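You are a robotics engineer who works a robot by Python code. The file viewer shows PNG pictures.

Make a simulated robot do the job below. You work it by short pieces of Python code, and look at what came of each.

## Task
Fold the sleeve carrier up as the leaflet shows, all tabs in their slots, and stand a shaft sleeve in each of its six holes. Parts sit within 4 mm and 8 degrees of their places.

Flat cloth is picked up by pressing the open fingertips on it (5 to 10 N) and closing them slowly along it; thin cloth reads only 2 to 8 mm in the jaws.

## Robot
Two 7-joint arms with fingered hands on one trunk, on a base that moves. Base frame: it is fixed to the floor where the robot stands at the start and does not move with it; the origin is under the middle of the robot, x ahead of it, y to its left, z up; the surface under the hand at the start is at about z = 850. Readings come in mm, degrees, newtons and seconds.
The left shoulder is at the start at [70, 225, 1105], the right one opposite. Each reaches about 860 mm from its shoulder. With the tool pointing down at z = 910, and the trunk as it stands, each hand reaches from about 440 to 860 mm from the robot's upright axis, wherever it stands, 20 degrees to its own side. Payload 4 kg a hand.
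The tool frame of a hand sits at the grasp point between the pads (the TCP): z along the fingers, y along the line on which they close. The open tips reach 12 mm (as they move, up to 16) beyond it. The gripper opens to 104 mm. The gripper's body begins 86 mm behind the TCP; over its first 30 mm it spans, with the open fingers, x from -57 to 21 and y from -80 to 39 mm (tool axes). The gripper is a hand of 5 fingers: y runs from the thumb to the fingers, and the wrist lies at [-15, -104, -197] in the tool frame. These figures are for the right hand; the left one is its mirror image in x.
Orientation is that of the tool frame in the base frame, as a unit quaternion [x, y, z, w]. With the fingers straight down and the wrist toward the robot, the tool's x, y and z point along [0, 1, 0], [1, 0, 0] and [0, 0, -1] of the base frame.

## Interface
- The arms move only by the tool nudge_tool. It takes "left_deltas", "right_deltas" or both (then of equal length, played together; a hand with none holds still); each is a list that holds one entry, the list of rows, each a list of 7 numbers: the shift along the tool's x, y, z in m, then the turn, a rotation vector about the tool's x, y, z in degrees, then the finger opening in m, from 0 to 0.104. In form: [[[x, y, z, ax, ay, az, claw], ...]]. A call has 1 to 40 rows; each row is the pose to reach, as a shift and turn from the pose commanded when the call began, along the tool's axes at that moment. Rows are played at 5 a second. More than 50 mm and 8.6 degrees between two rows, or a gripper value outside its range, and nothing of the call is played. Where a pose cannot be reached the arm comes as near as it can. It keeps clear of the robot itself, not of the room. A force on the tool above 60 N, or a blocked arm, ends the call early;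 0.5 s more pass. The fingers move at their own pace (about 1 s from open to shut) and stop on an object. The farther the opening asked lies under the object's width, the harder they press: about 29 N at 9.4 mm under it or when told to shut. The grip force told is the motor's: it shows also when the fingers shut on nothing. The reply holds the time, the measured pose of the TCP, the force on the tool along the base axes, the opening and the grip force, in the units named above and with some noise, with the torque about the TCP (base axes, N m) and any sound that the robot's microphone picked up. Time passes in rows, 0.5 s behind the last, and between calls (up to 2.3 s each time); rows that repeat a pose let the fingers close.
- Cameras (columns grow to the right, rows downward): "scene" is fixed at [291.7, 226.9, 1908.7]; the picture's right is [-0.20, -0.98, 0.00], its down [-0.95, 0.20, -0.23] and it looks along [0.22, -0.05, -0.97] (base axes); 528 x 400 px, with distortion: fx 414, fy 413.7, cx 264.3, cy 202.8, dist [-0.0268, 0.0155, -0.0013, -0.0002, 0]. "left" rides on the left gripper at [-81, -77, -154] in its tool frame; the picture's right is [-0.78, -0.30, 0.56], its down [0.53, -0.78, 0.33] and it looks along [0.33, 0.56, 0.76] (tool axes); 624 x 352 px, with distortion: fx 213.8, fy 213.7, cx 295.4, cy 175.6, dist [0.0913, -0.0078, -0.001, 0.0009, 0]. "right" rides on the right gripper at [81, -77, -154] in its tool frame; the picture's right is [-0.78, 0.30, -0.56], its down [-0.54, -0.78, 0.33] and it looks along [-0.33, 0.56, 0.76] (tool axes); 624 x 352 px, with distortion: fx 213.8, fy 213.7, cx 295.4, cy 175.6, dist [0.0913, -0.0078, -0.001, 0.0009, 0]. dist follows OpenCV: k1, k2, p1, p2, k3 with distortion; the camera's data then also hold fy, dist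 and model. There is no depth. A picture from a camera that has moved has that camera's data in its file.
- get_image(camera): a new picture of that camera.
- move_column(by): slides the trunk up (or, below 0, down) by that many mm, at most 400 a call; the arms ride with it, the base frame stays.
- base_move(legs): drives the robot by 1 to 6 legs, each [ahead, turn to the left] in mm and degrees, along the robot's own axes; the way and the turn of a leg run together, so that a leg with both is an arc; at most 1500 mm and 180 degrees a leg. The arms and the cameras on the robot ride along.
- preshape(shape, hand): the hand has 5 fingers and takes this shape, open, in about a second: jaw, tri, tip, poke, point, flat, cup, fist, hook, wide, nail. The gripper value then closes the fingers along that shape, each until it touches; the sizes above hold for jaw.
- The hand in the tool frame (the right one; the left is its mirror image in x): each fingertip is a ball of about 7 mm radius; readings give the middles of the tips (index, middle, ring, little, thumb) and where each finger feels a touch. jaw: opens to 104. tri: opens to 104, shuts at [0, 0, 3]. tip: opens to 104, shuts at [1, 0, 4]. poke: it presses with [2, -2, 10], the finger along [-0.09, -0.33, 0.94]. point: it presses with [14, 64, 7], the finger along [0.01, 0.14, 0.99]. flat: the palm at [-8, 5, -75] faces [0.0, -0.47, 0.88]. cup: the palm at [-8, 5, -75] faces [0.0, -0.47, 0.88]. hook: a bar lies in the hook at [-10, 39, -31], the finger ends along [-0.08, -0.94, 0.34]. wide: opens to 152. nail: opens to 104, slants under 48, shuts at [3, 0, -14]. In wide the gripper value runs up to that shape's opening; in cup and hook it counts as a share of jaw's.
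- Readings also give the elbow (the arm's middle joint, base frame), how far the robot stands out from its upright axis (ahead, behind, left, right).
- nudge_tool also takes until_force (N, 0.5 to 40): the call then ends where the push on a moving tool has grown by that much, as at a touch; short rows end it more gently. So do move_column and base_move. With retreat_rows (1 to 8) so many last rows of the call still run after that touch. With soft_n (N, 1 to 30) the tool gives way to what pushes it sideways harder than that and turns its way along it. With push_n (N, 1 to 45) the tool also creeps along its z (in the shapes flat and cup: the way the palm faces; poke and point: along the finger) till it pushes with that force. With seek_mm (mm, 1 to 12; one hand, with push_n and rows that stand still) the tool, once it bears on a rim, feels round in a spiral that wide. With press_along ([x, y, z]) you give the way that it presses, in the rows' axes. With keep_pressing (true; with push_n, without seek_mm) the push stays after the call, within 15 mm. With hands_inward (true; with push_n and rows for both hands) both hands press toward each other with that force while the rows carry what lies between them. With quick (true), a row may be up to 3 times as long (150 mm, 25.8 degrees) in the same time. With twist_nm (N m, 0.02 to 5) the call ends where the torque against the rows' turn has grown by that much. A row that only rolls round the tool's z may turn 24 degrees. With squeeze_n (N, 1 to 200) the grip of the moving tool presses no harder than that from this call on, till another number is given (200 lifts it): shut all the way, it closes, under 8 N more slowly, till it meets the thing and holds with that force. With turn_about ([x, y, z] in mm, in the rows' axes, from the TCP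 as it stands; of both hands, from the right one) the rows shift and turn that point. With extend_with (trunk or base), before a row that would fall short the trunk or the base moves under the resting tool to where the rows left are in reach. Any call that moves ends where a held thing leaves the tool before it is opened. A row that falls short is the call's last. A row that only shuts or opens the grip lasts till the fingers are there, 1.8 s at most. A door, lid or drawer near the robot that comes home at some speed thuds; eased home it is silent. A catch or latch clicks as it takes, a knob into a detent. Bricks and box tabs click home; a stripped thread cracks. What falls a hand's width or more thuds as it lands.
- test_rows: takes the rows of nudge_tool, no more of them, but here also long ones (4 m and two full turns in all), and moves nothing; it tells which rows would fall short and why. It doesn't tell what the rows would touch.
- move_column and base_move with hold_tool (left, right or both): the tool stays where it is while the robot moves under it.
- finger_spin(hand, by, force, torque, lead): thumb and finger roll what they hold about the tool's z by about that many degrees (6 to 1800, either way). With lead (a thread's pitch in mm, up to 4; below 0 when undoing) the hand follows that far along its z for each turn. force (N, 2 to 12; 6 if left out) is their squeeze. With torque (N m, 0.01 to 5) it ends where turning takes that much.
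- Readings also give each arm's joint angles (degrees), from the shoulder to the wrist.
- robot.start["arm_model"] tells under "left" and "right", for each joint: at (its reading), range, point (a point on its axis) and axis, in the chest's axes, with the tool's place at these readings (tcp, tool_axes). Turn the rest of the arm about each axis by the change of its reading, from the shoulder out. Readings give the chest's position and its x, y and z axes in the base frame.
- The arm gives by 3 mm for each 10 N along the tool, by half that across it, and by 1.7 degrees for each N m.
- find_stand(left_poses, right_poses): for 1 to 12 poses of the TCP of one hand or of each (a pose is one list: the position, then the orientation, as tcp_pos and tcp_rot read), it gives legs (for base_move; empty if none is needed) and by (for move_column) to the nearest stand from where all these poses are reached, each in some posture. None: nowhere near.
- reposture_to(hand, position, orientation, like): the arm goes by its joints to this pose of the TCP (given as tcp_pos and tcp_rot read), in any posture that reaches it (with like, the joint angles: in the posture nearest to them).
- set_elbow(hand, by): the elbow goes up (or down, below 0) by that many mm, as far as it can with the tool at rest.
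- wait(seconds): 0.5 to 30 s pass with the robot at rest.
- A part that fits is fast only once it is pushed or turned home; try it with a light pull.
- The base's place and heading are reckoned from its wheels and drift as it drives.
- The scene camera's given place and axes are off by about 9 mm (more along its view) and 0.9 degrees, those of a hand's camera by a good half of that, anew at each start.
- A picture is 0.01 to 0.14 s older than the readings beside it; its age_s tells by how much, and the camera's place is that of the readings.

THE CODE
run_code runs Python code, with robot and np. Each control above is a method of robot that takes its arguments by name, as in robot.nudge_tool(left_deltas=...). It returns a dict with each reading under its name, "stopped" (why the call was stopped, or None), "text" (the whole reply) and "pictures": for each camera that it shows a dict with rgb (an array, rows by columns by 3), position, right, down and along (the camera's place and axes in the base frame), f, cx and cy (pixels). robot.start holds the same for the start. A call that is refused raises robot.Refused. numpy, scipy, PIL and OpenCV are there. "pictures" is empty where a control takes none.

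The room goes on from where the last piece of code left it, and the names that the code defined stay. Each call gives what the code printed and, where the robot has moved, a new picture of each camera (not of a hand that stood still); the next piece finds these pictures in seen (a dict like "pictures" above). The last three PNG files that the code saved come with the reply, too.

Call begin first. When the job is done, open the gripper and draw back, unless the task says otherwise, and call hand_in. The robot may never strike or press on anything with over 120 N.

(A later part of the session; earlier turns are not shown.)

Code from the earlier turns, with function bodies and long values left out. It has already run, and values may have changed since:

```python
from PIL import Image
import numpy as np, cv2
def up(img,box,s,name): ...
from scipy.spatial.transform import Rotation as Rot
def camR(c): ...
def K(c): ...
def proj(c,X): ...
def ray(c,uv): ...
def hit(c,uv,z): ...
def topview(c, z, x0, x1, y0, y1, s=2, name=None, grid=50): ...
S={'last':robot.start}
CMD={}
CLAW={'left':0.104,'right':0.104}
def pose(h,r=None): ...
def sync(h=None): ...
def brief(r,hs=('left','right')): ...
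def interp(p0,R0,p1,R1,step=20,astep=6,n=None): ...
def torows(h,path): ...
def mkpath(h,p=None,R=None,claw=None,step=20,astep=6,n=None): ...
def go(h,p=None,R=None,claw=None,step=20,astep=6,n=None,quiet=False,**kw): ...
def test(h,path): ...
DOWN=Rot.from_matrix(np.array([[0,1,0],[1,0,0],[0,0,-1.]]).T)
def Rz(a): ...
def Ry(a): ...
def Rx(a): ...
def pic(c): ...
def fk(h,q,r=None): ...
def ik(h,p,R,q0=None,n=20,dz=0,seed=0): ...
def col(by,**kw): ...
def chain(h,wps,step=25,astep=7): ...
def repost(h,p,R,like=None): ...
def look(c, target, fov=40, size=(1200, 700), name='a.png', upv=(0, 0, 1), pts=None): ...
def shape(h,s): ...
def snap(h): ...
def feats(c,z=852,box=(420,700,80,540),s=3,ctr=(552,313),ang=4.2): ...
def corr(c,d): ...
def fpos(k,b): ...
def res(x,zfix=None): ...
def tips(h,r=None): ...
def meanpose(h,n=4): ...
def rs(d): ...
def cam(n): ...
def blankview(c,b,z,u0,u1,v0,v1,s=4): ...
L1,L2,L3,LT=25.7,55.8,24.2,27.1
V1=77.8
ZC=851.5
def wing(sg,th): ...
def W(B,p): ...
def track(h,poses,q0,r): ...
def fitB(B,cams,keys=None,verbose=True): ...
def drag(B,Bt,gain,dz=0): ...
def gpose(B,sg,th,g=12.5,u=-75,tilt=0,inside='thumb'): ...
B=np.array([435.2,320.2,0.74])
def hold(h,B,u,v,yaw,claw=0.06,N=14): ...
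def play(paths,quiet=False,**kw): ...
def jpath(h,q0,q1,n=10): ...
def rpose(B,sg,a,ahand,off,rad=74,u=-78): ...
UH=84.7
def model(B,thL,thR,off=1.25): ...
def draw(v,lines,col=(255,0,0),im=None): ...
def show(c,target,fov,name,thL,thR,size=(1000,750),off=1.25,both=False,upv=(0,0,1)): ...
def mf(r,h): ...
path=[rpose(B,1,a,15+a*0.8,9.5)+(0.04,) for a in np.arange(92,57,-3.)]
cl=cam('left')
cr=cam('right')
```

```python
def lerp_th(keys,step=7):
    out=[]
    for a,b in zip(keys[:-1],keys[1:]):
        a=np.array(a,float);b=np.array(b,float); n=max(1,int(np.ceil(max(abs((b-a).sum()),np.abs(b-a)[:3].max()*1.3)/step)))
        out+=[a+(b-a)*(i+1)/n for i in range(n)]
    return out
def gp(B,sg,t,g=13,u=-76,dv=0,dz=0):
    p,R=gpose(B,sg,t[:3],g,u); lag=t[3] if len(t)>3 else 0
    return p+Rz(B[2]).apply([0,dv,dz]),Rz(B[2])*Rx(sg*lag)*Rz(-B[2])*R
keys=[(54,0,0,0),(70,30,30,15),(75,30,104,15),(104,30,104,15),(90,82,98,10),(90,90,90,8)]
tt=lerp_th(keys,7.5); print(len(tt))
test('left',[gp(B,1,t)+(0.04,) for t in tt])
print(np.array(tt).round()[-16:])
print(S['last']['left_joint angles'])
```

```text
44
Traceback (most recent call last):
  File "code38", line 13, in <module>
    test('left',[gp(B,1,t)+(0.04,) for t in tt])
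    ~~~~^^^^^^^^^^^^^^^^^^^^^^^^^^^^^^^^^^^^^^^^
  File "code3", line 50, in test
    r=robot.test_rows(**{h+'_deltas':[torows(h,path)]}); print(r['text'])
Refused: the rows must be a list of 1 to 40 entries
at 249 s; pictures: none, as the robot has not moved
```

```python
tt=lerp_th(keys,10); print(len(tt))
test('left',[gp(B,1,t)+(0.04,) for t in tt])
for i,t in enumerate(tt): print(i+1,t.round(),end='; ')
print(S['last']['left_joint angles'])
o=track('left',[gp(B,1,t) for t in tt],S['last']['left_joint angles'],S['last'])
for a in o[::4]+o[-1:]: print(a[0].round(),round(a[1],1))
```

```text
33
left hand would fall short: row 23, 24, 25, 26, 27, 28, 29, 30, 31, 32, 33 (row 23: joint 5 at its end (1 is at the shoulder); short by 3.0 mm and 98.0 degrees; another posture of the arm reaches the last pose; with extend_with the robot looks for a place from which the rows are in reach)
left fingertips at the last pose, as now bent (base frame): [[363.0, 313.0, 862.0], [312.0, 342.0, 876.0], [303.0, 343.0, 892.0], [297.0, 342.0, 903.0], [361.0, 368.0, 870.0]]
1 [56.  3.  3.  2.]; 2 [57.  6.  6.  3.]; 3 [59.  9.  9.  4.]; 4 [60. 12. 12.  6.]; 5 [62. 15. 15.  8.]; 6 [64. 18. 18.  9.]; 7 [65. 21. 21. 10.]; 8 [67. 24. 24. 12.]; 9 [68. 27. 27. 14.]; 10 [70. 30. 30. 15.]; 11 [70. 30. 37. 15.]; 12 [71. 30. 45. 15.]; 13 [72. 30. 52. 15.]; 14 [72. 30. 60. 15.]; 15 [72. 30. 67. 15.]; 16 [73. 30. 74. 15.]; 17 [74. 30. 82. 15.]; 18 [74. 30. 89. 15.]; 19 [74. 30. 97. 15.]; 20 [ 75.  30. 104.  15.]; 21 [ 82.  30. 104.  15.]; 22 [ 90.  30. 104.  15.]; 23 [ 97.  30. 104.  15.]; 24 [104.  30. 104.  15.]; 25 [102.  37. 103.  14.]; 26 [100.  45. 102.  14.]; 27 [ 98.  52. 101.  13.]; 28 [ 96.  60. 101.  12.]; 29 [ 94.  67. 100.  11.]; 30 [92. 75. 99. 11.]; 31 [90. 82. 98. 10.]; 32 [90. 86. 94.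  9.]; 33 [90. 90. 90.  8.]; [14.5, 14.1, -55.2, 104.5, 126.1, 94.1, 13.0]
[ 13.  16. -52. 108. 126.  93.  10.] 0.0
[ 14.  13. -56.  96. 102.  92. -11.] 0.0
[ 14.  14. -60.  87.  83.  87. -30.] 0.0
[ 15.  20. -62.  85.  71.  78. -48.] 0.0
[ 15.  28. -63.  90.  64.  64. -68.] 0.0
[ 16.  35. -61.  98.  64.  43. -92.] 0.0
[  10.   31.  -52.  102.   72.   20. -124.] 0.0
[  -2.   18.  -31.  104.   60.   -5. -138.] 0.0
[  -3.   17.  -31.  102.   48.   -7. -132.] 0.0
[  -3.   17.  -31.  102.   48.   -7. -132.] 0.0
at 249 s; pictures: scene
```

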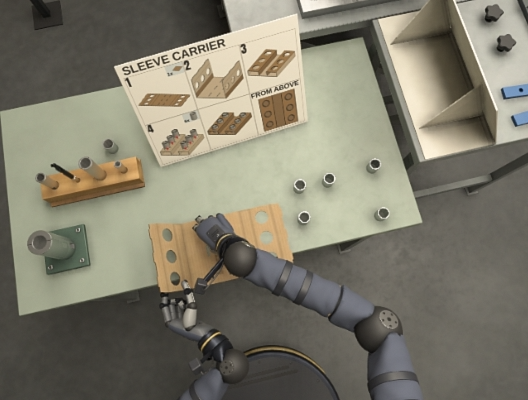

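```python
r=go('left',CMD['left'][0]+[-50,0,0],step=8,quiet=True)
r=go('right',CMD['right'][0]+[0,0,30],step=6,quiet=True)
r=play({'right':chain('right',[([455,290,960],None),([400,100,1020],Rz(15)*Ry(-20)*DOWN)])},quiet=True)
r=play({'left':chain('left',[([290,500,960],None)])})
q0=np.array(S['last']['left_joint angles'])
pT=np.array([380,480,1050.]);RT=Rz(-20)*Ry(-10)*DOWN
qs=ik('left',pT,RT,q0=[40,60,-50,130,30,-60,50],n=1); print(q0,qs[0].round()); jpath('left',q0,qs[0])
```

```text
right p [456.7 321.4 865.7] F [0.3, -0.4, 0.3] w 58.2 g 0.1 dp [0. 0. 0.] dR [0. 0. 0.]
  >> stopped in row 4 (right hand): the held thing left the tool; the commanded pose is now the measured one ["right joints allow a turn about the tool's z of: [90.0, -70.0]", 'stopped in row 4 (right hand): the held thing left the tool; the commanded pose is now the measured one']
left p [290.  499.3 960.7] F [-0.1, 0.3, -0.2] w 38.9 g 0.1 dp [ 0.  -0.7  0.7] dR [-0.  -0.1 -0.2]
  >> None ["left joints allow a turn about the tool's z of: [230.0, -50.0]"]
[  5.6  28.6 -52.1 126.5 127.2  98.1   9.1] [ 70.  58. -65. 118.  55. -64.  41.]
[289. 499. 961.] cam [ 135.  467. 1069.] wrist [ 93. 398. 996.]
[ 331.  460. 1042.] cam [ 148.  462. 1096.] wrist [ 116.  408. 1007.]
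[ 342.  410. 1113.] cam [ 157.  455. 1122.] wrist [ 138.  419. 1021.]
[ 331.  357. 1161.] cam [ 163.  445. 1145.] wrist [ 160.  431. 1037.]
[ 309.  308. 1179.] cam [ 167.  434. 1164.] wrist [ 181.  444. 1057.]
[ 290.  274. 1168.] cam [ 171.  422. 1177.] wrist [ 201.  458. 1079.]
[ 283.  262. 1135.] cam [ 177.  412. 1184.] wrist [ 218.  473. 1104.]
[ 293.  277. 1094.] cam [ 188.  406. 1186.] wrist [ 232.  489. 1132.]
[ 319.  322. 1059.] cam [ 205.  407. 1185.] wrist [ 244.  506. 1162.]
[ 352.  392. 1042.] cam [ 228.  417. 1184.] wrist [ 252.  523. 1193.]
[ 380.  480. 1050.] cam [ 256.  439. 1188.] wrist [ 256.  541. 1226.]
at 257 s; pictures: scene, right, left
```

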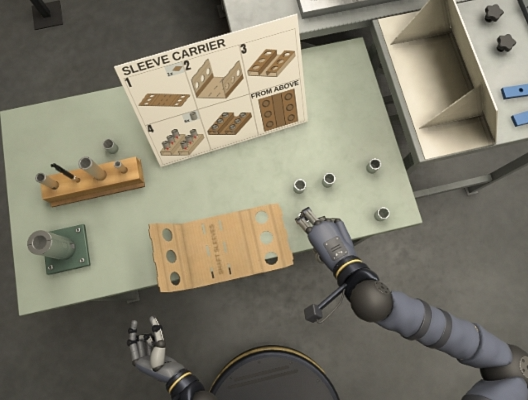

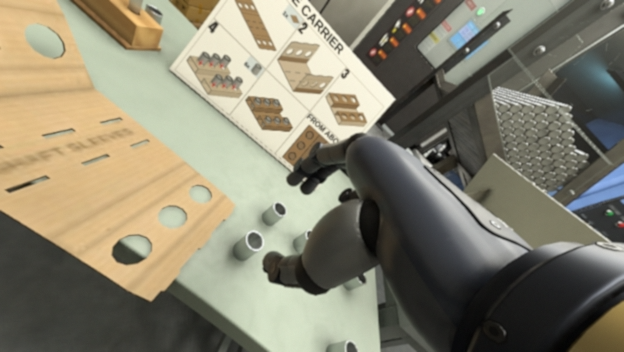

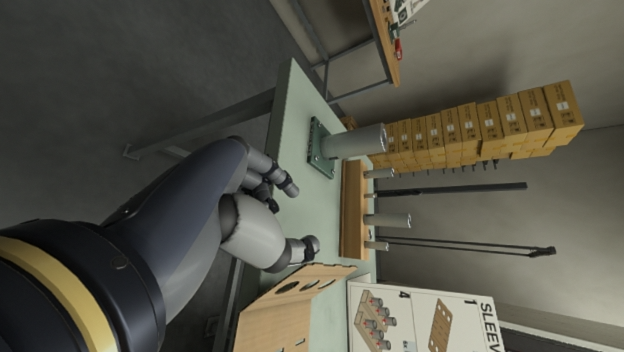

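```python
r=go('right',[330,0,1010],Rz(0)*Ry(-25)*DOWN,quiet=True)
r=repost('left',pT,RT,qs[0])
shape('right','tip'); go('right',claw=0.022,n=3,quiet=True)
q0=np.array(S['last']['right_joint angles'])
pR,RRS=rpose(B,-1,0,15,0,u=-150); pR[2]=935
qs=ik('right',pR,RRS,q0=[-5,25,-31,134,158,76,36],n=1); print(q0,qs[0].round()); jpath('right',q0,qs[0])
```

```text
left p [ 380.9  480.3 1050.2] F [0.5, 0.1, 0.4] w 38.9 g 0.1 dp [0. 0. 0.] dR [0. 0. 0.]
[67.3, 57.1, -62.7, 118.7, 53.7, -65.2, 40.5] [73.5, 783.5, 1161.5] [-171.4, 286.3, 1225.0]
right tip 92.1 [[0.4, 58.2, 2.1], [-9.2, -4.0, -41.6], [-24.8, -7.0, -54.9], [-35.8, -7.9, -62.1], [0.1, -59.1, 2.0]]
[ 25.5  78.  -40.  136.9  14.7 -58.3  72.9] [-10.   5. -35. 130. 142.  78.  21.]
[ 329.   -0. 1010.] cam [ 194.   80. 1117.] wrist [ 151.  -16. 1144.]
[296. 104. 983.] cam [ 165.  113. 1120.] wrist [ 151.    5. 1122.]
[257. 194. 998.] cam [ 143.  130. 1136.] wrist [ 149.   27. 1101.]
[ 227.  255. 1046.] cam [ 130.  131. 1153.] wrist [ 145.   50. 1082.]
[ 217.  279. 1107.] cam [ 127.  121. 1163.] wrist [ 139.   73. 1066.]
[ 229.  268. 1159.] cam [ 130.  106. 1161.] wrist [ 131.   97. 1053.]
[ 259.  232. 1180.] cam [ 136.   91. 1147.] wrist [ 123.  120. 1043.]
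[ 293.  189. 1162.] cam [ 140.   83. 1123.] wrist [ 114.  143. 1036.]
[ 316.  156. 1104.] cam [ 141.   82. 1093.] wrist [ 105.  165. 1032.]
[ 317.  146. 1022.] cam [ 139.   90. 1061.] wrist [  97.  186. 1031.]
[287. 166. 935.] cam [ 134.  106. 1030.] wrist [  89.  206. 1032.]
at 266 s; pictures: scene, right, left
```

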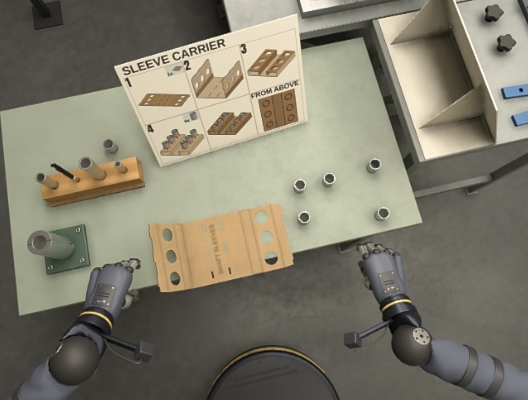

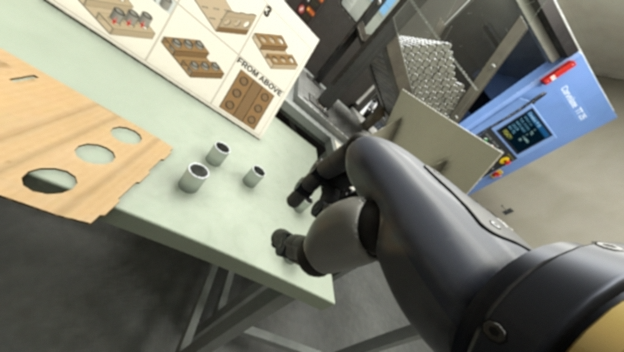

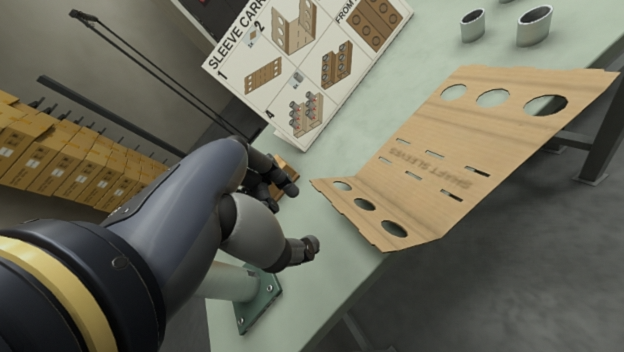

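```python
r=repost('right',pR,RRS,qs[0])
shape('left','tri')
p=W(B,[25,42,0]); 
go('left',[p[0],p[1],1000],Rz(B[2]-20)*DOWN,claw=0.07,quiet=True)
c=cam('left'); B1=fitB(B,[c],keys=lambda k: k[0]=='s' or k[2]<0)
go('left',[p[0],p[1],900],quiet=True,until_force=3)
c=cam('left'); B1=fitB(B,[c],keys=lambda k: k[0]=='s' or k[2]<0)
r=hold('left',B,25,42,-20,claw=0.07,N=18)
cl=cam('left')
show(cl,W(B,[-10,-70,0]),90,'a.png',(54,0,0),(0,0,0))
```

```text
right p [288.1 167.  934.1] F [-0.1, -0.3, 0.6] w 20.6 g 0.2 dp [0. 0. 0.] dR [0. 0. 0.]
[24.5, 31.8, -70.2, 130.4, 159.1, 99.8, 59.8] [32.5, -93.5, 965.2] [-171.4, 286.4, 1225.5]
left tri 94.1 [[-8.8, 57.4, 2.7], [8.8, 53.8, 3.4], [25.5, -6.7, -56.4], [36.4, -8.3, -61.8], [0.6, -57.5, 1.6]]
B [434.5  320.12   0.82] n 9 rms 0.14
B [433.5  319.83   0.9 ] n 9 rms 0.45
left p [458.9 359.9 864. ] F [0.3, 1.6, 18.4] w 69.2 g 0.0 dp [0. 0. 0.] dR [0. 0. 0.]
  >> None ['left_mean force: [-0.26, 1.04, 15.46]', 'left_still pressing with: 18', 'left_touch: [-, [11.4, 41.0, 11.7], -, -, [-4.1, -48.6, 10.5]]', 'right_mean force: [-0.13, 0.07, -0.13]', "left joints allow a turn about the tool's z of: [90.0, -110.0]"]
at 284 s; pictures: scene, right, left, a.png
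```

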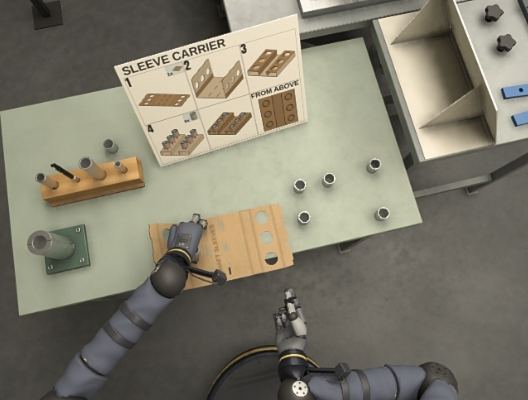

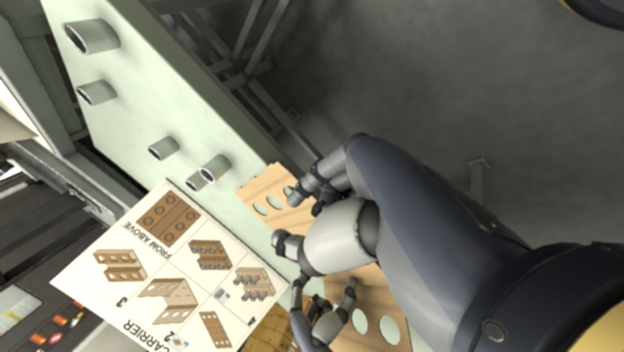

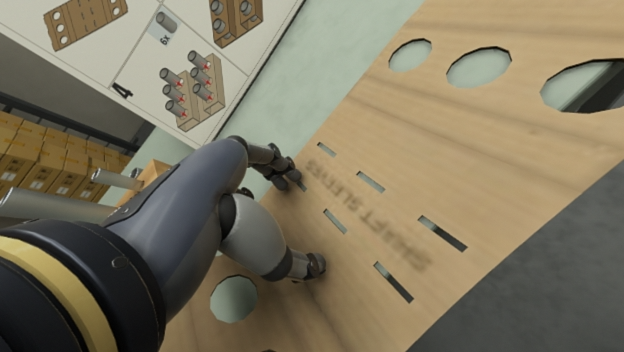

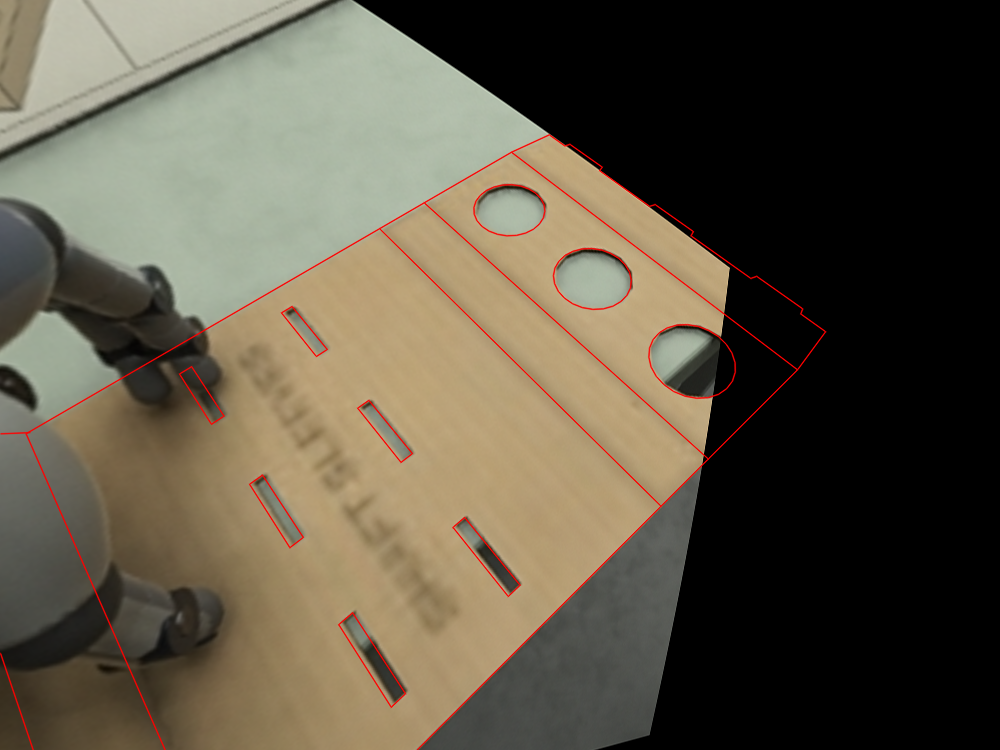

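```python
B=np.array([434.7,320.1,0.78])
p,R=rpose(B,-1,0,15,0,u=-115)
path=chain('right',[(p+[-5,0,10],R,0.022),(p,R,0.022)],step=15)
r=play({'right':path})
p,R=rpose(B,-1,0,15,0)
r=go('right',p,R,step=4,until_force=3); print(r['right_fingertips'])
assert not r['stopped']
for a0,a1 in ((-6,50),(50,90),(90,114)):
    path=[rpose(B,-1,a,15+a*0.8,9.5)+(0.022,) for a in np.arange(a0+2,a1+1,2.)]
    r=play({'right':path+[path[-1]]*3},until_force=8); print(r['right_joint angles'])
    assert not r['stopped']
cl=cam('left'); cr=cam('right')
show(cr,W(B,[-60,-50,50]),60,'a.png',(54,0,0),(104,14,0))
show(cl,W(B,[-10,-40,40]),90,'b.png',(54,0,0),(104,14,0))
```

```text
right p [320.7 166.2 851.9] F [-0.4, 0.2, 1.0] w 20.6 g 0.1 dp [-1.1 -0.5  0.4] dR [ 0.2 -0.4  0.2]
  >> None ['left_still pressing with: 18', 'left_touch: [-, [10.9, 41.5, 12.1], -, -, [-3.6, -47.4, 10.9]]', "right joints allow a turn about the tool's z of: [180.0, -290.0]"]
right p [359.3 167.  852.4] F [0.5, -0.3, 0.0] w 20.6 g 0.0 dp [ 0.5 -0.3  0.9] dR [ 0.3 -0.4  0.1]
  >> None ['left_still pressing with: 18', 'left_touch: [[-11.5, 41.5, 11.0], [12.1, 41.1, 11.1], -, -, [-3.1, -49.0, 10.6]]', "right joints allow a turn about the tool's z of: [20.0, -290.0]"]
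[[0.3, 17.7, 3.9], [-9.4, -4.5, -46.2], [-24.8, -7.0, -54.9], [-37.1, -7.4, -60.8], [0.0, -19.2, 3.3]]
right p [358.4 199.1 915.5] F [0.6, -1.1, -1.4] w 21.2 g 0.1 dp [ 0.1 -1.9  1.2] dR [ 0.1 -0.2 -0. ]
  >> None ['left_mean force: [-0.01, 0.16, 18.44]', 'left_still pressing with: 18', 'left_touch: [-, [11.7, 39.9, 12.4], -, -, [-3.3, -48.6, 11.1]]', 'right_mean force: [0.02, -1.74, -1.31]', 'right_touch: [[1.1, 12.0, 4.5], -, -, -, -]', "right joints allow a turn about the tool's z of: [60.0, -250.0]"]
[19.0, 11.3, -60.6, 101.6, 131.4, 98.2, 20.8]
right p [356.2 249.9 927.4] F [0.9, -2.0, 0.3] w 21.2 g 0.0 dp [-1.4 -0.8  1.9] dR [-0.1 -0.3 -0.1]
  >> None ['left_mean force: [-0.07, 0.4, 18.13]', 'left_still pressing with: 18', 'left_touch: [-, [12.2, 40.6, 11.5], -, -, [-2.8, -49.3, 10.9]]', 'right_mean force: [0.19, -1.55, -0.13]', 'right_touch: [[-0.3, 11.5, 3.3], -, -, -, -]', "right joints allow a turn about the tool's z of: [100.0, -220.0]"]
[22.8, 2.8, -68.3, 85.4, 113.3, 104.4, 1.2]
right p [355.4 278.9 916.6] F [-0.6, -1.6, 0.2] w 20.4 g 0.0 dp [-1.8 -1.1  1.4] dR [-0.2 -0.3  0.1]
  >> None ['left_mean force: [0.56, 0.17, 17.99]', 'left_still pressing with: 18', 'left_touch: [-, [11.6, 39.6, 11.9], -, -, [-2.2, -49.4, 10.7]]', 'right_mean force: [0.14, -1.39, 1.1]', 'right_touch: [[-1.4, 12.2, 3.9], -, -, -, -]', "right joints allow a turn about the tool's z of: [130.0, -200.0]"]
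[23.0, -1.6, -70.7, 73.0, 102.7, 103.5, -8.3]
at 303 s; pictures: scene, right, a.png, b.png
```

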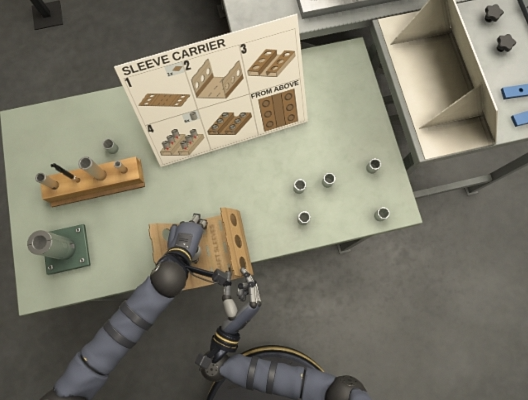

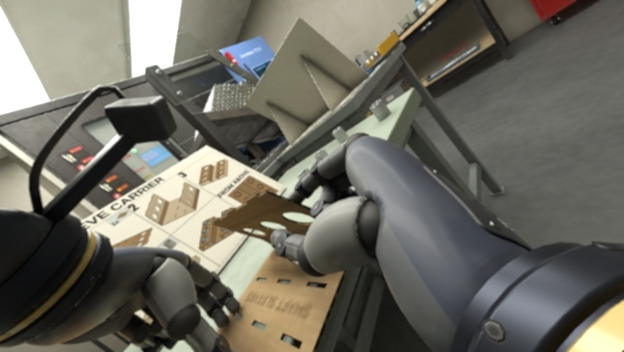

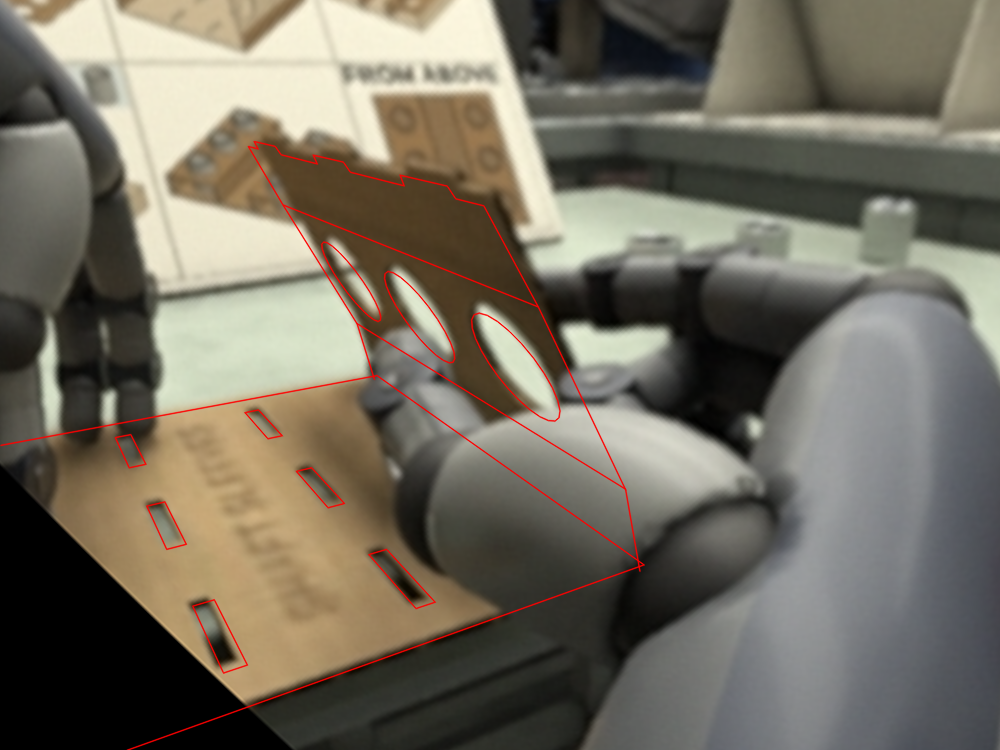

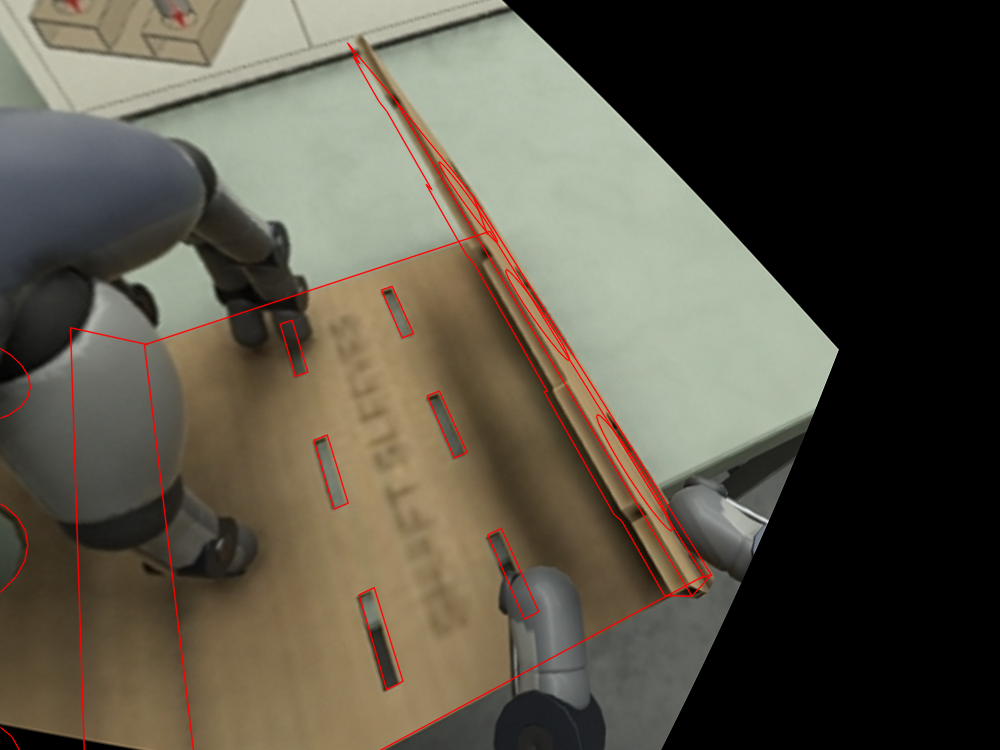

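```python
def adj(h,dp,dR=(0,0,0)):
    CMD[h]=(CMD[h][0]+np.array(dp),Rot.from_rotvec(np.radians(dR))*CMD[h][1])
adj('right',(-0.9,-1.0,1.3),(0,-0.3,0))
G=14.0;UG=-78.5
p,R=gp(B,-1,(92,14,2,0),g=G,u=UG)
r=go('right',p,R,step=3,until_force=6)
r=play({'right':[(p,R,0.0)]*6}); print(r['right_fingertips'],r['right_ft_torque'])
cl=cam('left'); cr=cam('right')
show(cr,W(B,[-75,-55,80]),45,'a.png',(54,0,0),(92,14,2))
show(cl,W(B,[-30,-40,60]),90,'b.png',(54,0,0),(92,14,2))
```

```text
right p [357.8 262.  944.7] F [-0.7, -0.2, -1.4] w 22.6 g 0.0 dp [0.8 0.2 0.6] dR [ 0.3 -0.1 -0. ]
  >> None ['left_still pressing with: 18', 'left_touch: [-, [12.2, 40.8, 12.0], -, -, [-2.9, -49.1, 11.8]]', 'right_touch: [[0.8, 10.9, 3.0], -, -, -, -]', "right joints allow a turn about the tool's z of: [120.0, -200.0]"]
right p [358.2 262.8 943. ] F [1.6, -0.6, 0.2] w 9.3 g 29.1 dp [ 1.2  1.  -1.1] dR [ 0.2  0.  -0. ]
  >> None ['left_mean force: [0.12, 0.17, 18.34]', 'left_still pressing with: 18', 'left_touch: [-, [11.4, 39.2, 10.9], -, -, [-2.9, -48.7, 11.2]]', 'right_mean force: [0.8, -0.59, 0.06]', 'right_touch: [[1.3, 7.5, 2.9], -, -, -, [0.5, 4.4, 0.1]]', "right joints allow a turn about the tool's z of: [120.0, -200.0]"]
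[[0.7, 12.7, 3.6], [-8.5, -2.1, -59.6], [-25.4, -4.7, -64.4], [-37.3, -5.7, -69.7], [1.2, 0.4, 0.0]] [0.03, -0.02, -0.07]
at 308 s; pictures: scene, right, a.png, b.png
```

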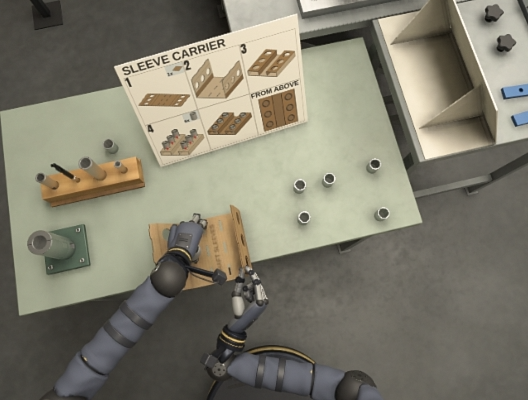

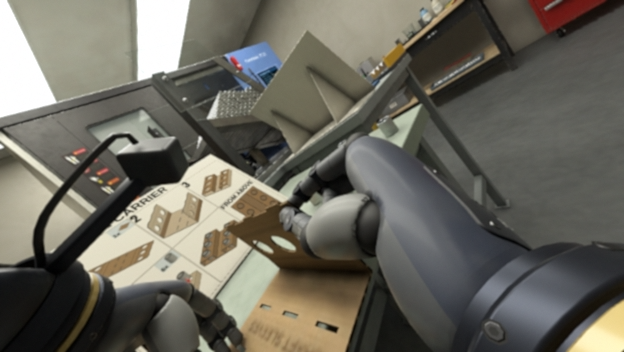

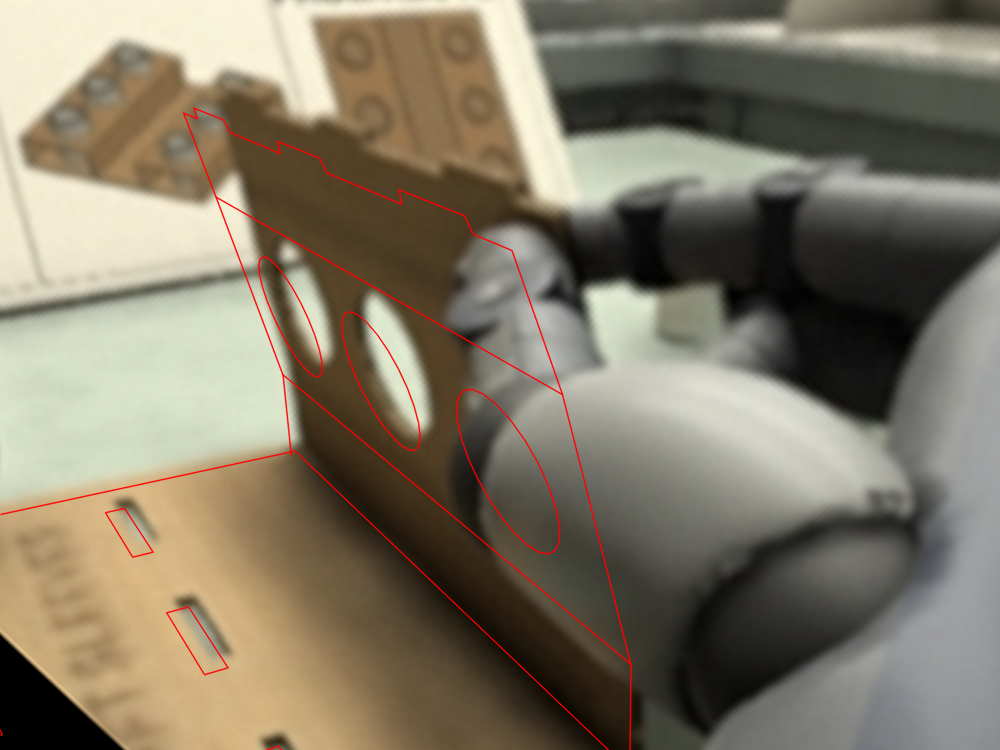

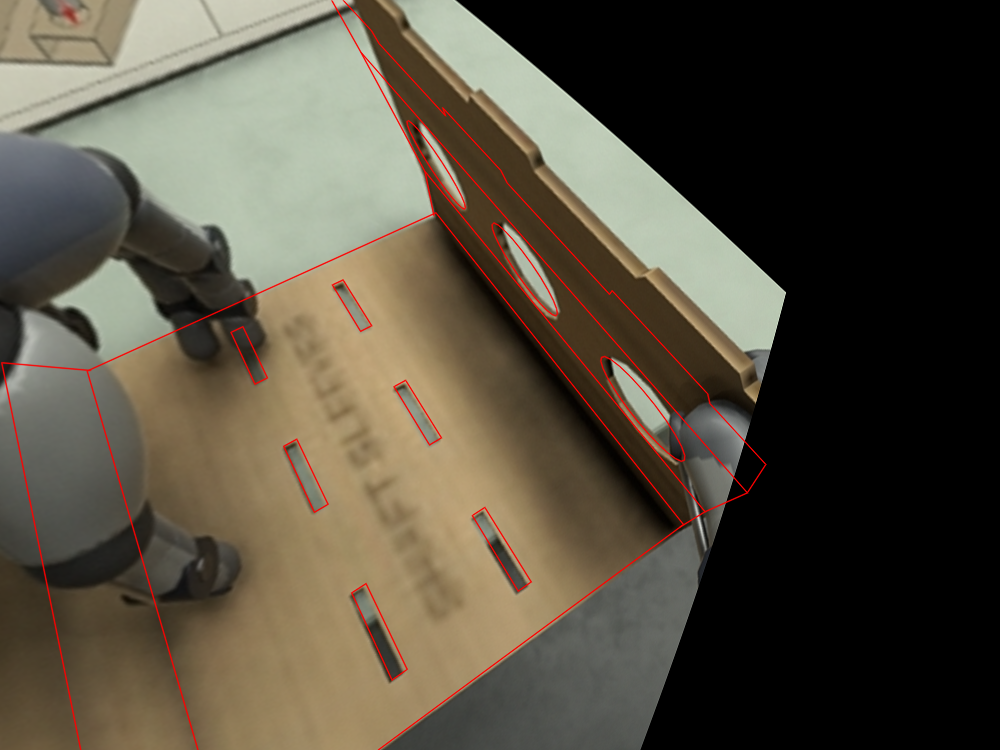

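```python
def mid(h):
    f=np.array(S['last'][h+'_fingertips']); return (f[0]+f[4])/2
MID=mid('right'); print(MID)
def gq(B,sg,t,g,u,mid,dv=0,dz=0):
    p,R=gp(B,sg,t,g,u,dv,dz); return p-R.apply([mid[0],mid[1],0]),R
def stat(h,r):
    print('  F',mf(r,h).round(1),'T',r[h+'_ft_torque'],'tips',r[h+'_fingertips'][0],r[h+'_fingertips'][4],'touch',r.get(h+'_touch'),'q',np.round(r[h+'_joint angles']))
def fold(h,sg,keys,step=4,dv=0,dz=0,uf=10):
    path=[gq(B,sg,t,G,UG,MID,dv,dz)+(0.0,) for t in lerp_th(keys,step)]
    r=play({h:path+[path[-1]]*3},quiet=True,until_force=uf); stat(h,r)
    print('  dp',(pose(h)[0]-CMD[h][0]).round(1),'dR',np.degrees((pose(h)[1]*CMD[h][1].inv()).as_rotvec()).round(1),r['stopped'],[l for l in r['text'].split('\n') if 'sound' in l or 'click' in l or 'heard' in l])
    return r
G=14.3
r=fold('right',-1,[(88,14,2,4),(88,25,20,15)])
r=fold('right',-1,[(88,25,20,15),(88,35,45,18)])
cl=cam('left'); cr=cam('right')
show(cr,W(B,[-75,-45,70]),45,'a.png',(54,0,0),(88,35,45))
show(cl,W(B,[-30,-40,60]),90,'b.png',(54,0,0),(88,35,45),off=-1.25)
```

```text
[0.95 6.55 1.8 ]
  F [2.5 1.3 3.5] T [0.05, -0.02, -0.02] tips [0.7, 12.7, 3.6] [4.4, 0.8, 0.5] touch [[2.8, 8.8, 3.2], None, None, None, [1.5, 4.0, 0.5]] q [ 26.   7. -77.  75.  88.  98. -40.]
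  dp [1.7 1.4 1.2] dR [ 0.2 -0.1  0. ] None []
  F [4.2 4.9 6.7] T [0.12, -0.04, -0.07] tips [0.7, 12.7, 3.6] [4.4, 0.8, 0.5] touch [[2.3, 10.6, 3.1], None, None, None, [1.3, 5.5, 0.1]] q [ 30.  16. -86.  78.  81.  86. -66.]
  dp [0.7 3.8 2.7] dR [ 0.2 -0.2  0.1] None []
at 314 s; pictures: scene, right, a.png, b.png
```

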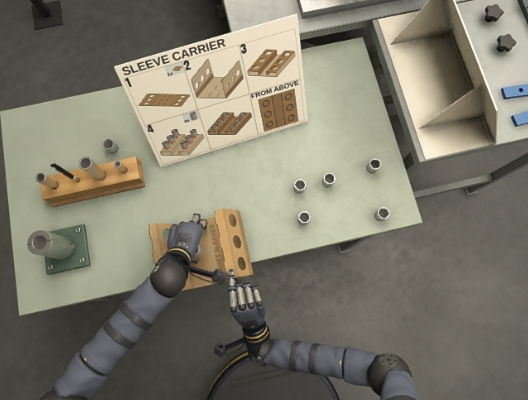

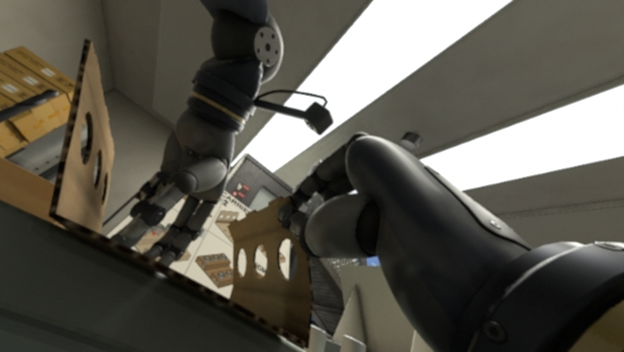

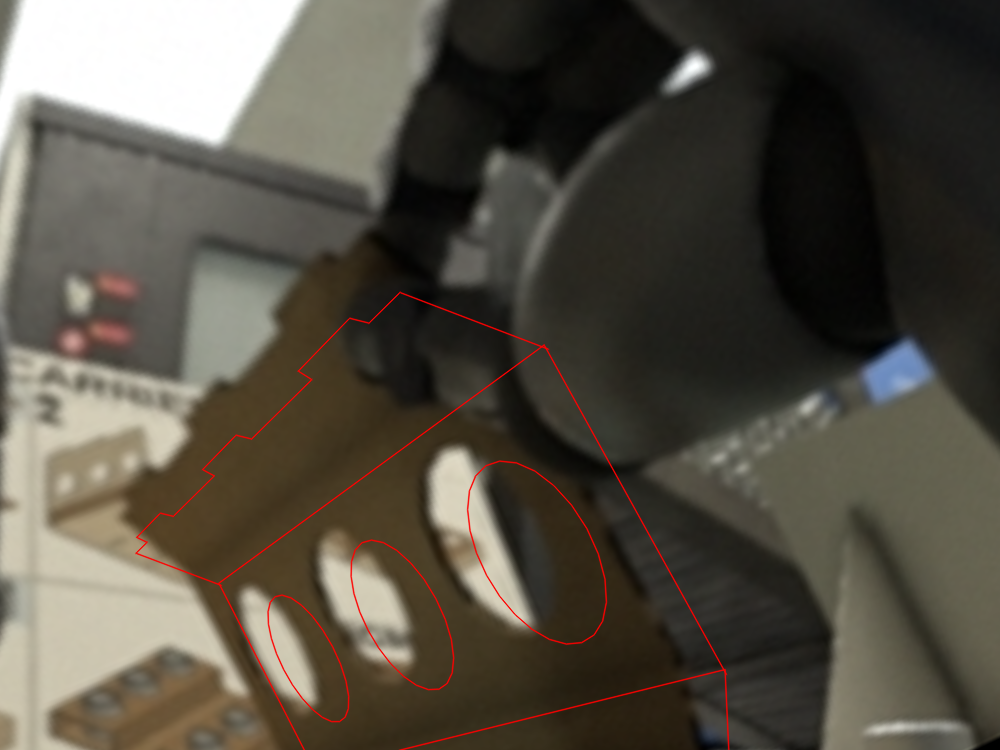

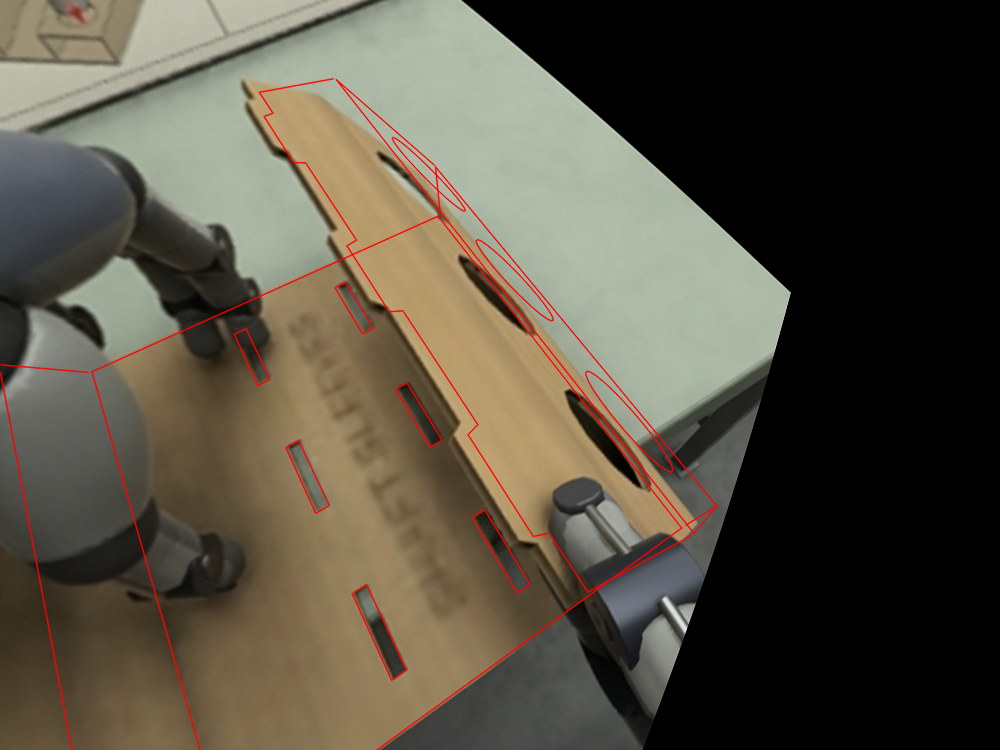

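```python
def wingpts(sg,th,cpos_b):
    a=np.radians(np.cumsum(th)); d=[np.array([0,sg*np.cos(t),np.sin(t)]) for t in a]; n=[np.array([0,-sg*np.sin(t),np.cos(t)]) for t in a]
    P1=np.array([0,sg*V1,0.]);P2=P1+L1*d[0];P3=P2+L2*d[1]; e=np.array([1.,0,0]); out=[];tan=[]
    def add(P,i,us,dus):
        off=1.25*np.sign((cpos_b-P)@n[i]); us=np.array(us); dus=np.array(dus)
        out.append(P+us[:,:1]*e+us[:,1:]*d[i]+off*n[i]); tan.append(dus[:,:1]*e+dus[:,1:]*d[i])
    t=np.linspace(0,2*np.pi,20,endpoint=False)
    for u0 in (-54.76,0,54.76): add(P2,1,np.c_[u0+16.7*np.cos(t),28+16.7*np.sin(t)],np.c_[-np.sin(t),np.cos(t)])
    for ue in (-UH,UH):
        add(P1,0,[(ue,s) for s in np.linspace(2,L1-2,5)],[(0,1)]*5)
        add(P2,1,[(ue,s) for s in np.linspace(2,L2-2,10)],[(0,1)]*10)
        add(P3,2,[(ue*(1-0.032*s/L3),s) for s in np.linspace(2,L3-2,6)],[(0,1)]*6)
    add(P3,2,[(u0+du,LT) for u0 in (-57.86,0,57.86) for du in (-9,-4.5,0,4.5,9)]+[(u0+du,L3) for u0 in (-29,29) for du in (-12,-6,0,6,12)],[(1,0)]*25)
    return np.vstack(out),np.vstack(tan)
def grads(c,sig=1.0):
    im=cv2.GaussianBlur(np.log(c['rgb'].astype(np.float32)+25),(0,0),sig)
    return cv2.Sobel(im,cv2.CV_32F,1,0,ksize=3),cv2.Sobel(im,cv2.CV_32F,0,1,ksize=3)
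def escore(c,g,Pw,Tw):
    q=proj(c,Pw); t=proj(c,Pw+Tw*0.5)-q; t/=np.linalg.norm(t,axis=1,keepdims=True)+1e-9
    q=np.nan_to_num(q,nan=-50).astype(np.float32); t=np.nan_to_num(t)
    gx=cv2.remap(g[0],q[:,:1],q[:,1:],cv2.INTER_LINEAR)[:,0]; gy=cv2.remap(g[1],q[:,:1],q[:,1:],cv2.INTER_LINEAR)[:,0]
    return np.sqrt(np.linalg.norm(gx*t[:,1:]-gy*t[:,:1],axis=1)).sum()
from scipy.optimize import minimize
def fitwing(sg,cams,th0,rng=(20,25,30),n=500):
    Rb=Rz(B[2]); Rm=Rb.as_matrix(); o=np.array([B[0],B[1],ZC])
    def sc(th,gs):
        s=0
        for c,g in zip(cams,gs):
            Pb,Tb=wingpts(sg,th,Rm.T@(c['position']-o)); s+=escore(c,g,Pb@Rm.T+o,Tb@Rm.T)
        return -s
    g2=[grads(c,2.0) for c in cams]; g1=[grads(c,0.9) for c in cams]; rs=np.random.RandomState(0)
    cand=np.array(th0)+rs.uniform(-1,1,(n,3))*rng; v=[sc(t,g2) for t in cand]; res_=[]
    for i in np.argsort(v)[:6]:
        x=cand[i]
        for gs in (g2,g1): x=minimize(sc,x,args=(gs,),method='Nelder-Mead',options=dict(xatol=.2,fatol=.05,initial_simplex=x+np.vstack([np.zeros(3),np.eye(3)*3]))).x
        res_.append((sc(x,g1),x))
    res_.sort(key=lambda a:a[0]); print([(round(float(a),0),b.round(1).tolist()) for a,b in res_[:3]]); return res_[0][1]
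cs=cam('scene')
th=fitwing(-1,[cl,cr,cs],(100,25,25))
show(cr,W(B,[-75,-45,70]),45,'a.png',(54,0,0),th)
show(cl,W(B,[-30,-40,60]),90,'b.png',(54,0,0),th,off=-1.25)
def inwall(h,sg,th):
    P1,P2,P3,d,n=wing(sg,th); t=tips(h); o=[]
    for k in (0,4):
        q=Rz(-B[2]).apply(t[k]-[B[0],B[1],ZC])-P3; o.append([q[0],q@d,q@n])
    y=Rz(-B[2]).apply(pose(h)[1].apply([0,-1,0])); ph=np.degrees(np.arctan2(-sg*y[1],y[2]))%360
    print('index/thumb (u,g,n):',np.round(o,1).tolist(),'hand phi',ph.round(1),'wall phi',np.sum(th).round(1))
inwall('right',-1,th)
```

```text
[(-496.0, [104.5, 18.6, 24.0]), (-496.0, [104.4, 18.6, 23.9]), (-496.0, [104.4, 18.8, 23.7])]
index/thumb (u,g,n): [[-74.2, 15.9, -4.7], [-77.3, 11.3, 6.9]] hand phi 185.8 wall phi 147.0
at 314 s; pictures: a.png, b.png
```

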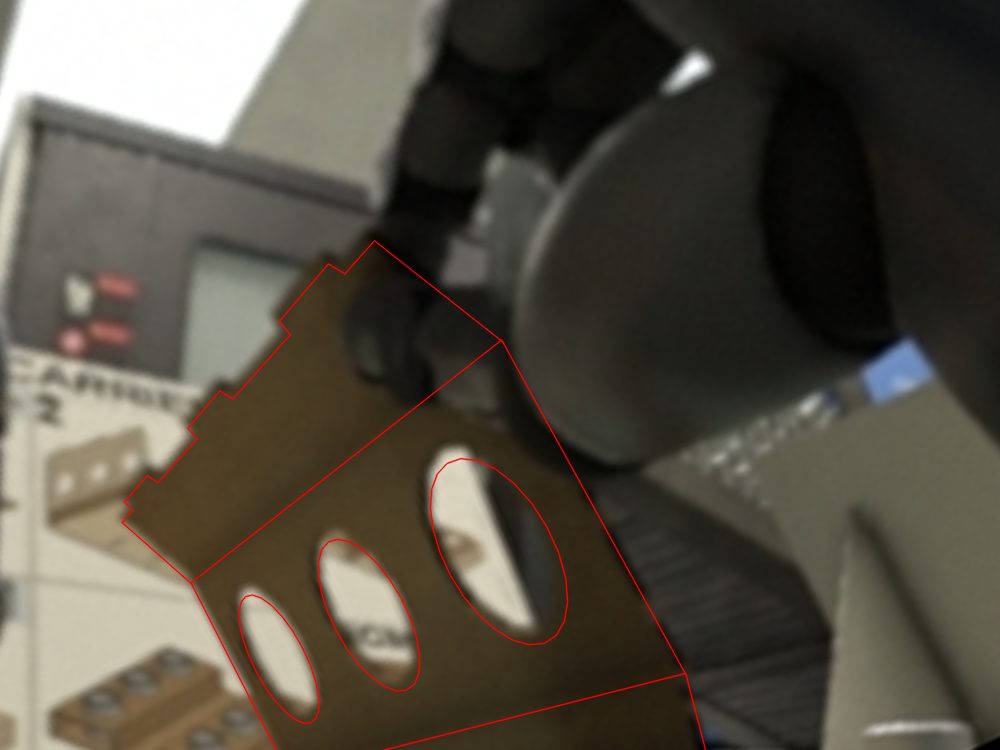

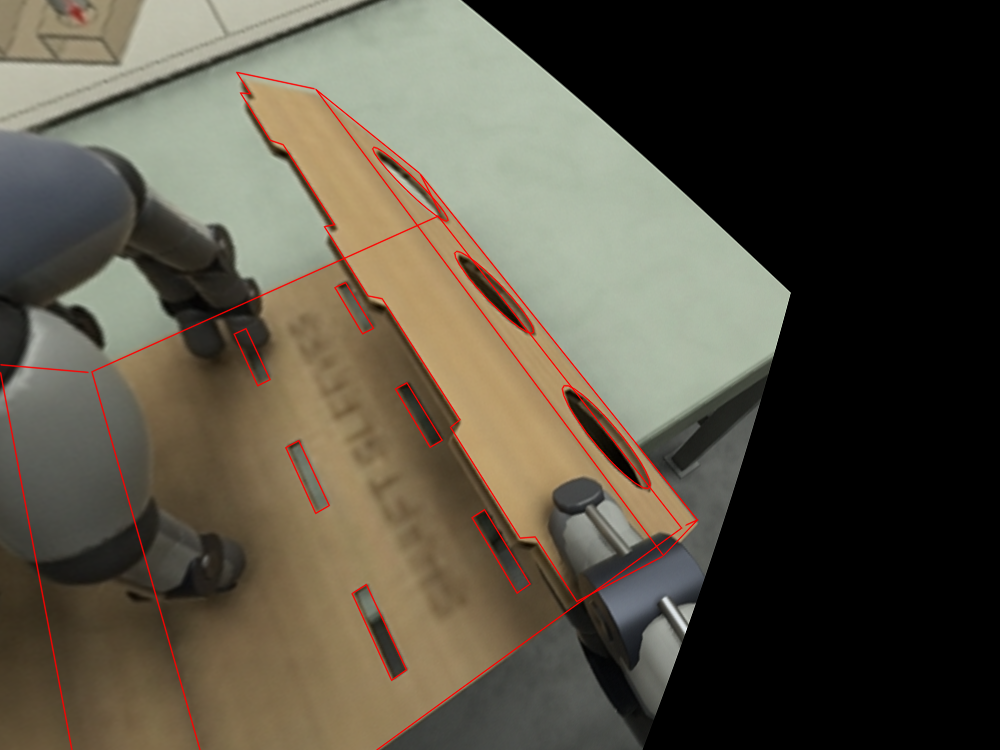

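```python
sync('left')
r=play({'left':[CMD['left']+(CLAW['left'],)]*6},push_n=26,keep_pressing=True)
def look2(h,sg,th0,thO,rng=(15,20,25),n=300,pics=True):
    global cl,cr,cs
    cl=cam('left'); cr=cam('right'); cs=cam('scene')
    th=fitwing(sg,[cl,cr,cs],th0,rng,n); inwall(h,sg,th)
    if pics:
        a,b=(thO,th) if sg<0 else (th,thO); cw,ch=(cr,cl) if h=='right' else (cl,cr)
        G_=wing(sg,th)[2]
        show(cw,W(B,[-75,sg*45,G_[2]*0.7]),45,'a.png',a,b)
        show(ch,W(B,[-25,sg*35,G_[2]*0.7]),85,'b.png',a,b,off=-1.25)
    return th
MID=mid('right'); G=13.6; UG=-77.0
r=fold('right',-1,[(88,35,45,18),(84,30,62,28)],step=2.5,uf=8)
th=look2('right',-1,(95,22,45),(54,0,0))
```

```text
left p [459.6 359.2 863.9] F [0.0, -0.2, 25.7] w 70.0 g 0.5 dp [0. 0. 0.] dR [0. 0. 0.]
  >> None ['left_mean force: [0.32, 0.43, 24.56]', 'left_still pressing with: 26', 'left_touch: [[-11.7, 44.0, 11.6], [12.0, 40.0, 11.5], -, -, [-2.5, -50.3, 10.4]]', 'right_mean force: [4.61, 4.49, 5.87]', 'right_touch: [[2.2, 8.6, 2.8], -, -, -, [0.4, 3.4, 0.0]]', "left joints allow a turn about the tool's z of: [80.0, -110.0]"]
  F [0.8 2.5 3.6] T [0.09, -0.02, -0.03] tips [0.7, 12.7, 3.6] [3.4, 0.6, 0.2] touch [[3.2, 8.7, 3.0], None, None, None, [0.8, 4.6, -0.1]] q [ 33.  24. -88.  86.  82.  77. -80.]
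  dp [0.  1.4 3.6] dR [-0.1 -0.3 -0.1] None []
[(-420.0, [88.4, 25.4, 51.6]), (-420.0, [88.4, 25.5, 51.4]), (-420.0, [88.1, 25.8, 51.4])]
index/thumb (u,g,n): [[-73.4, 16.2, -6.7], [-76.8, 10.8, 4.5]] hand phi 204.1 wall phi 165.3
at 318 s; pictures: scene, right, a.png, b.png
```

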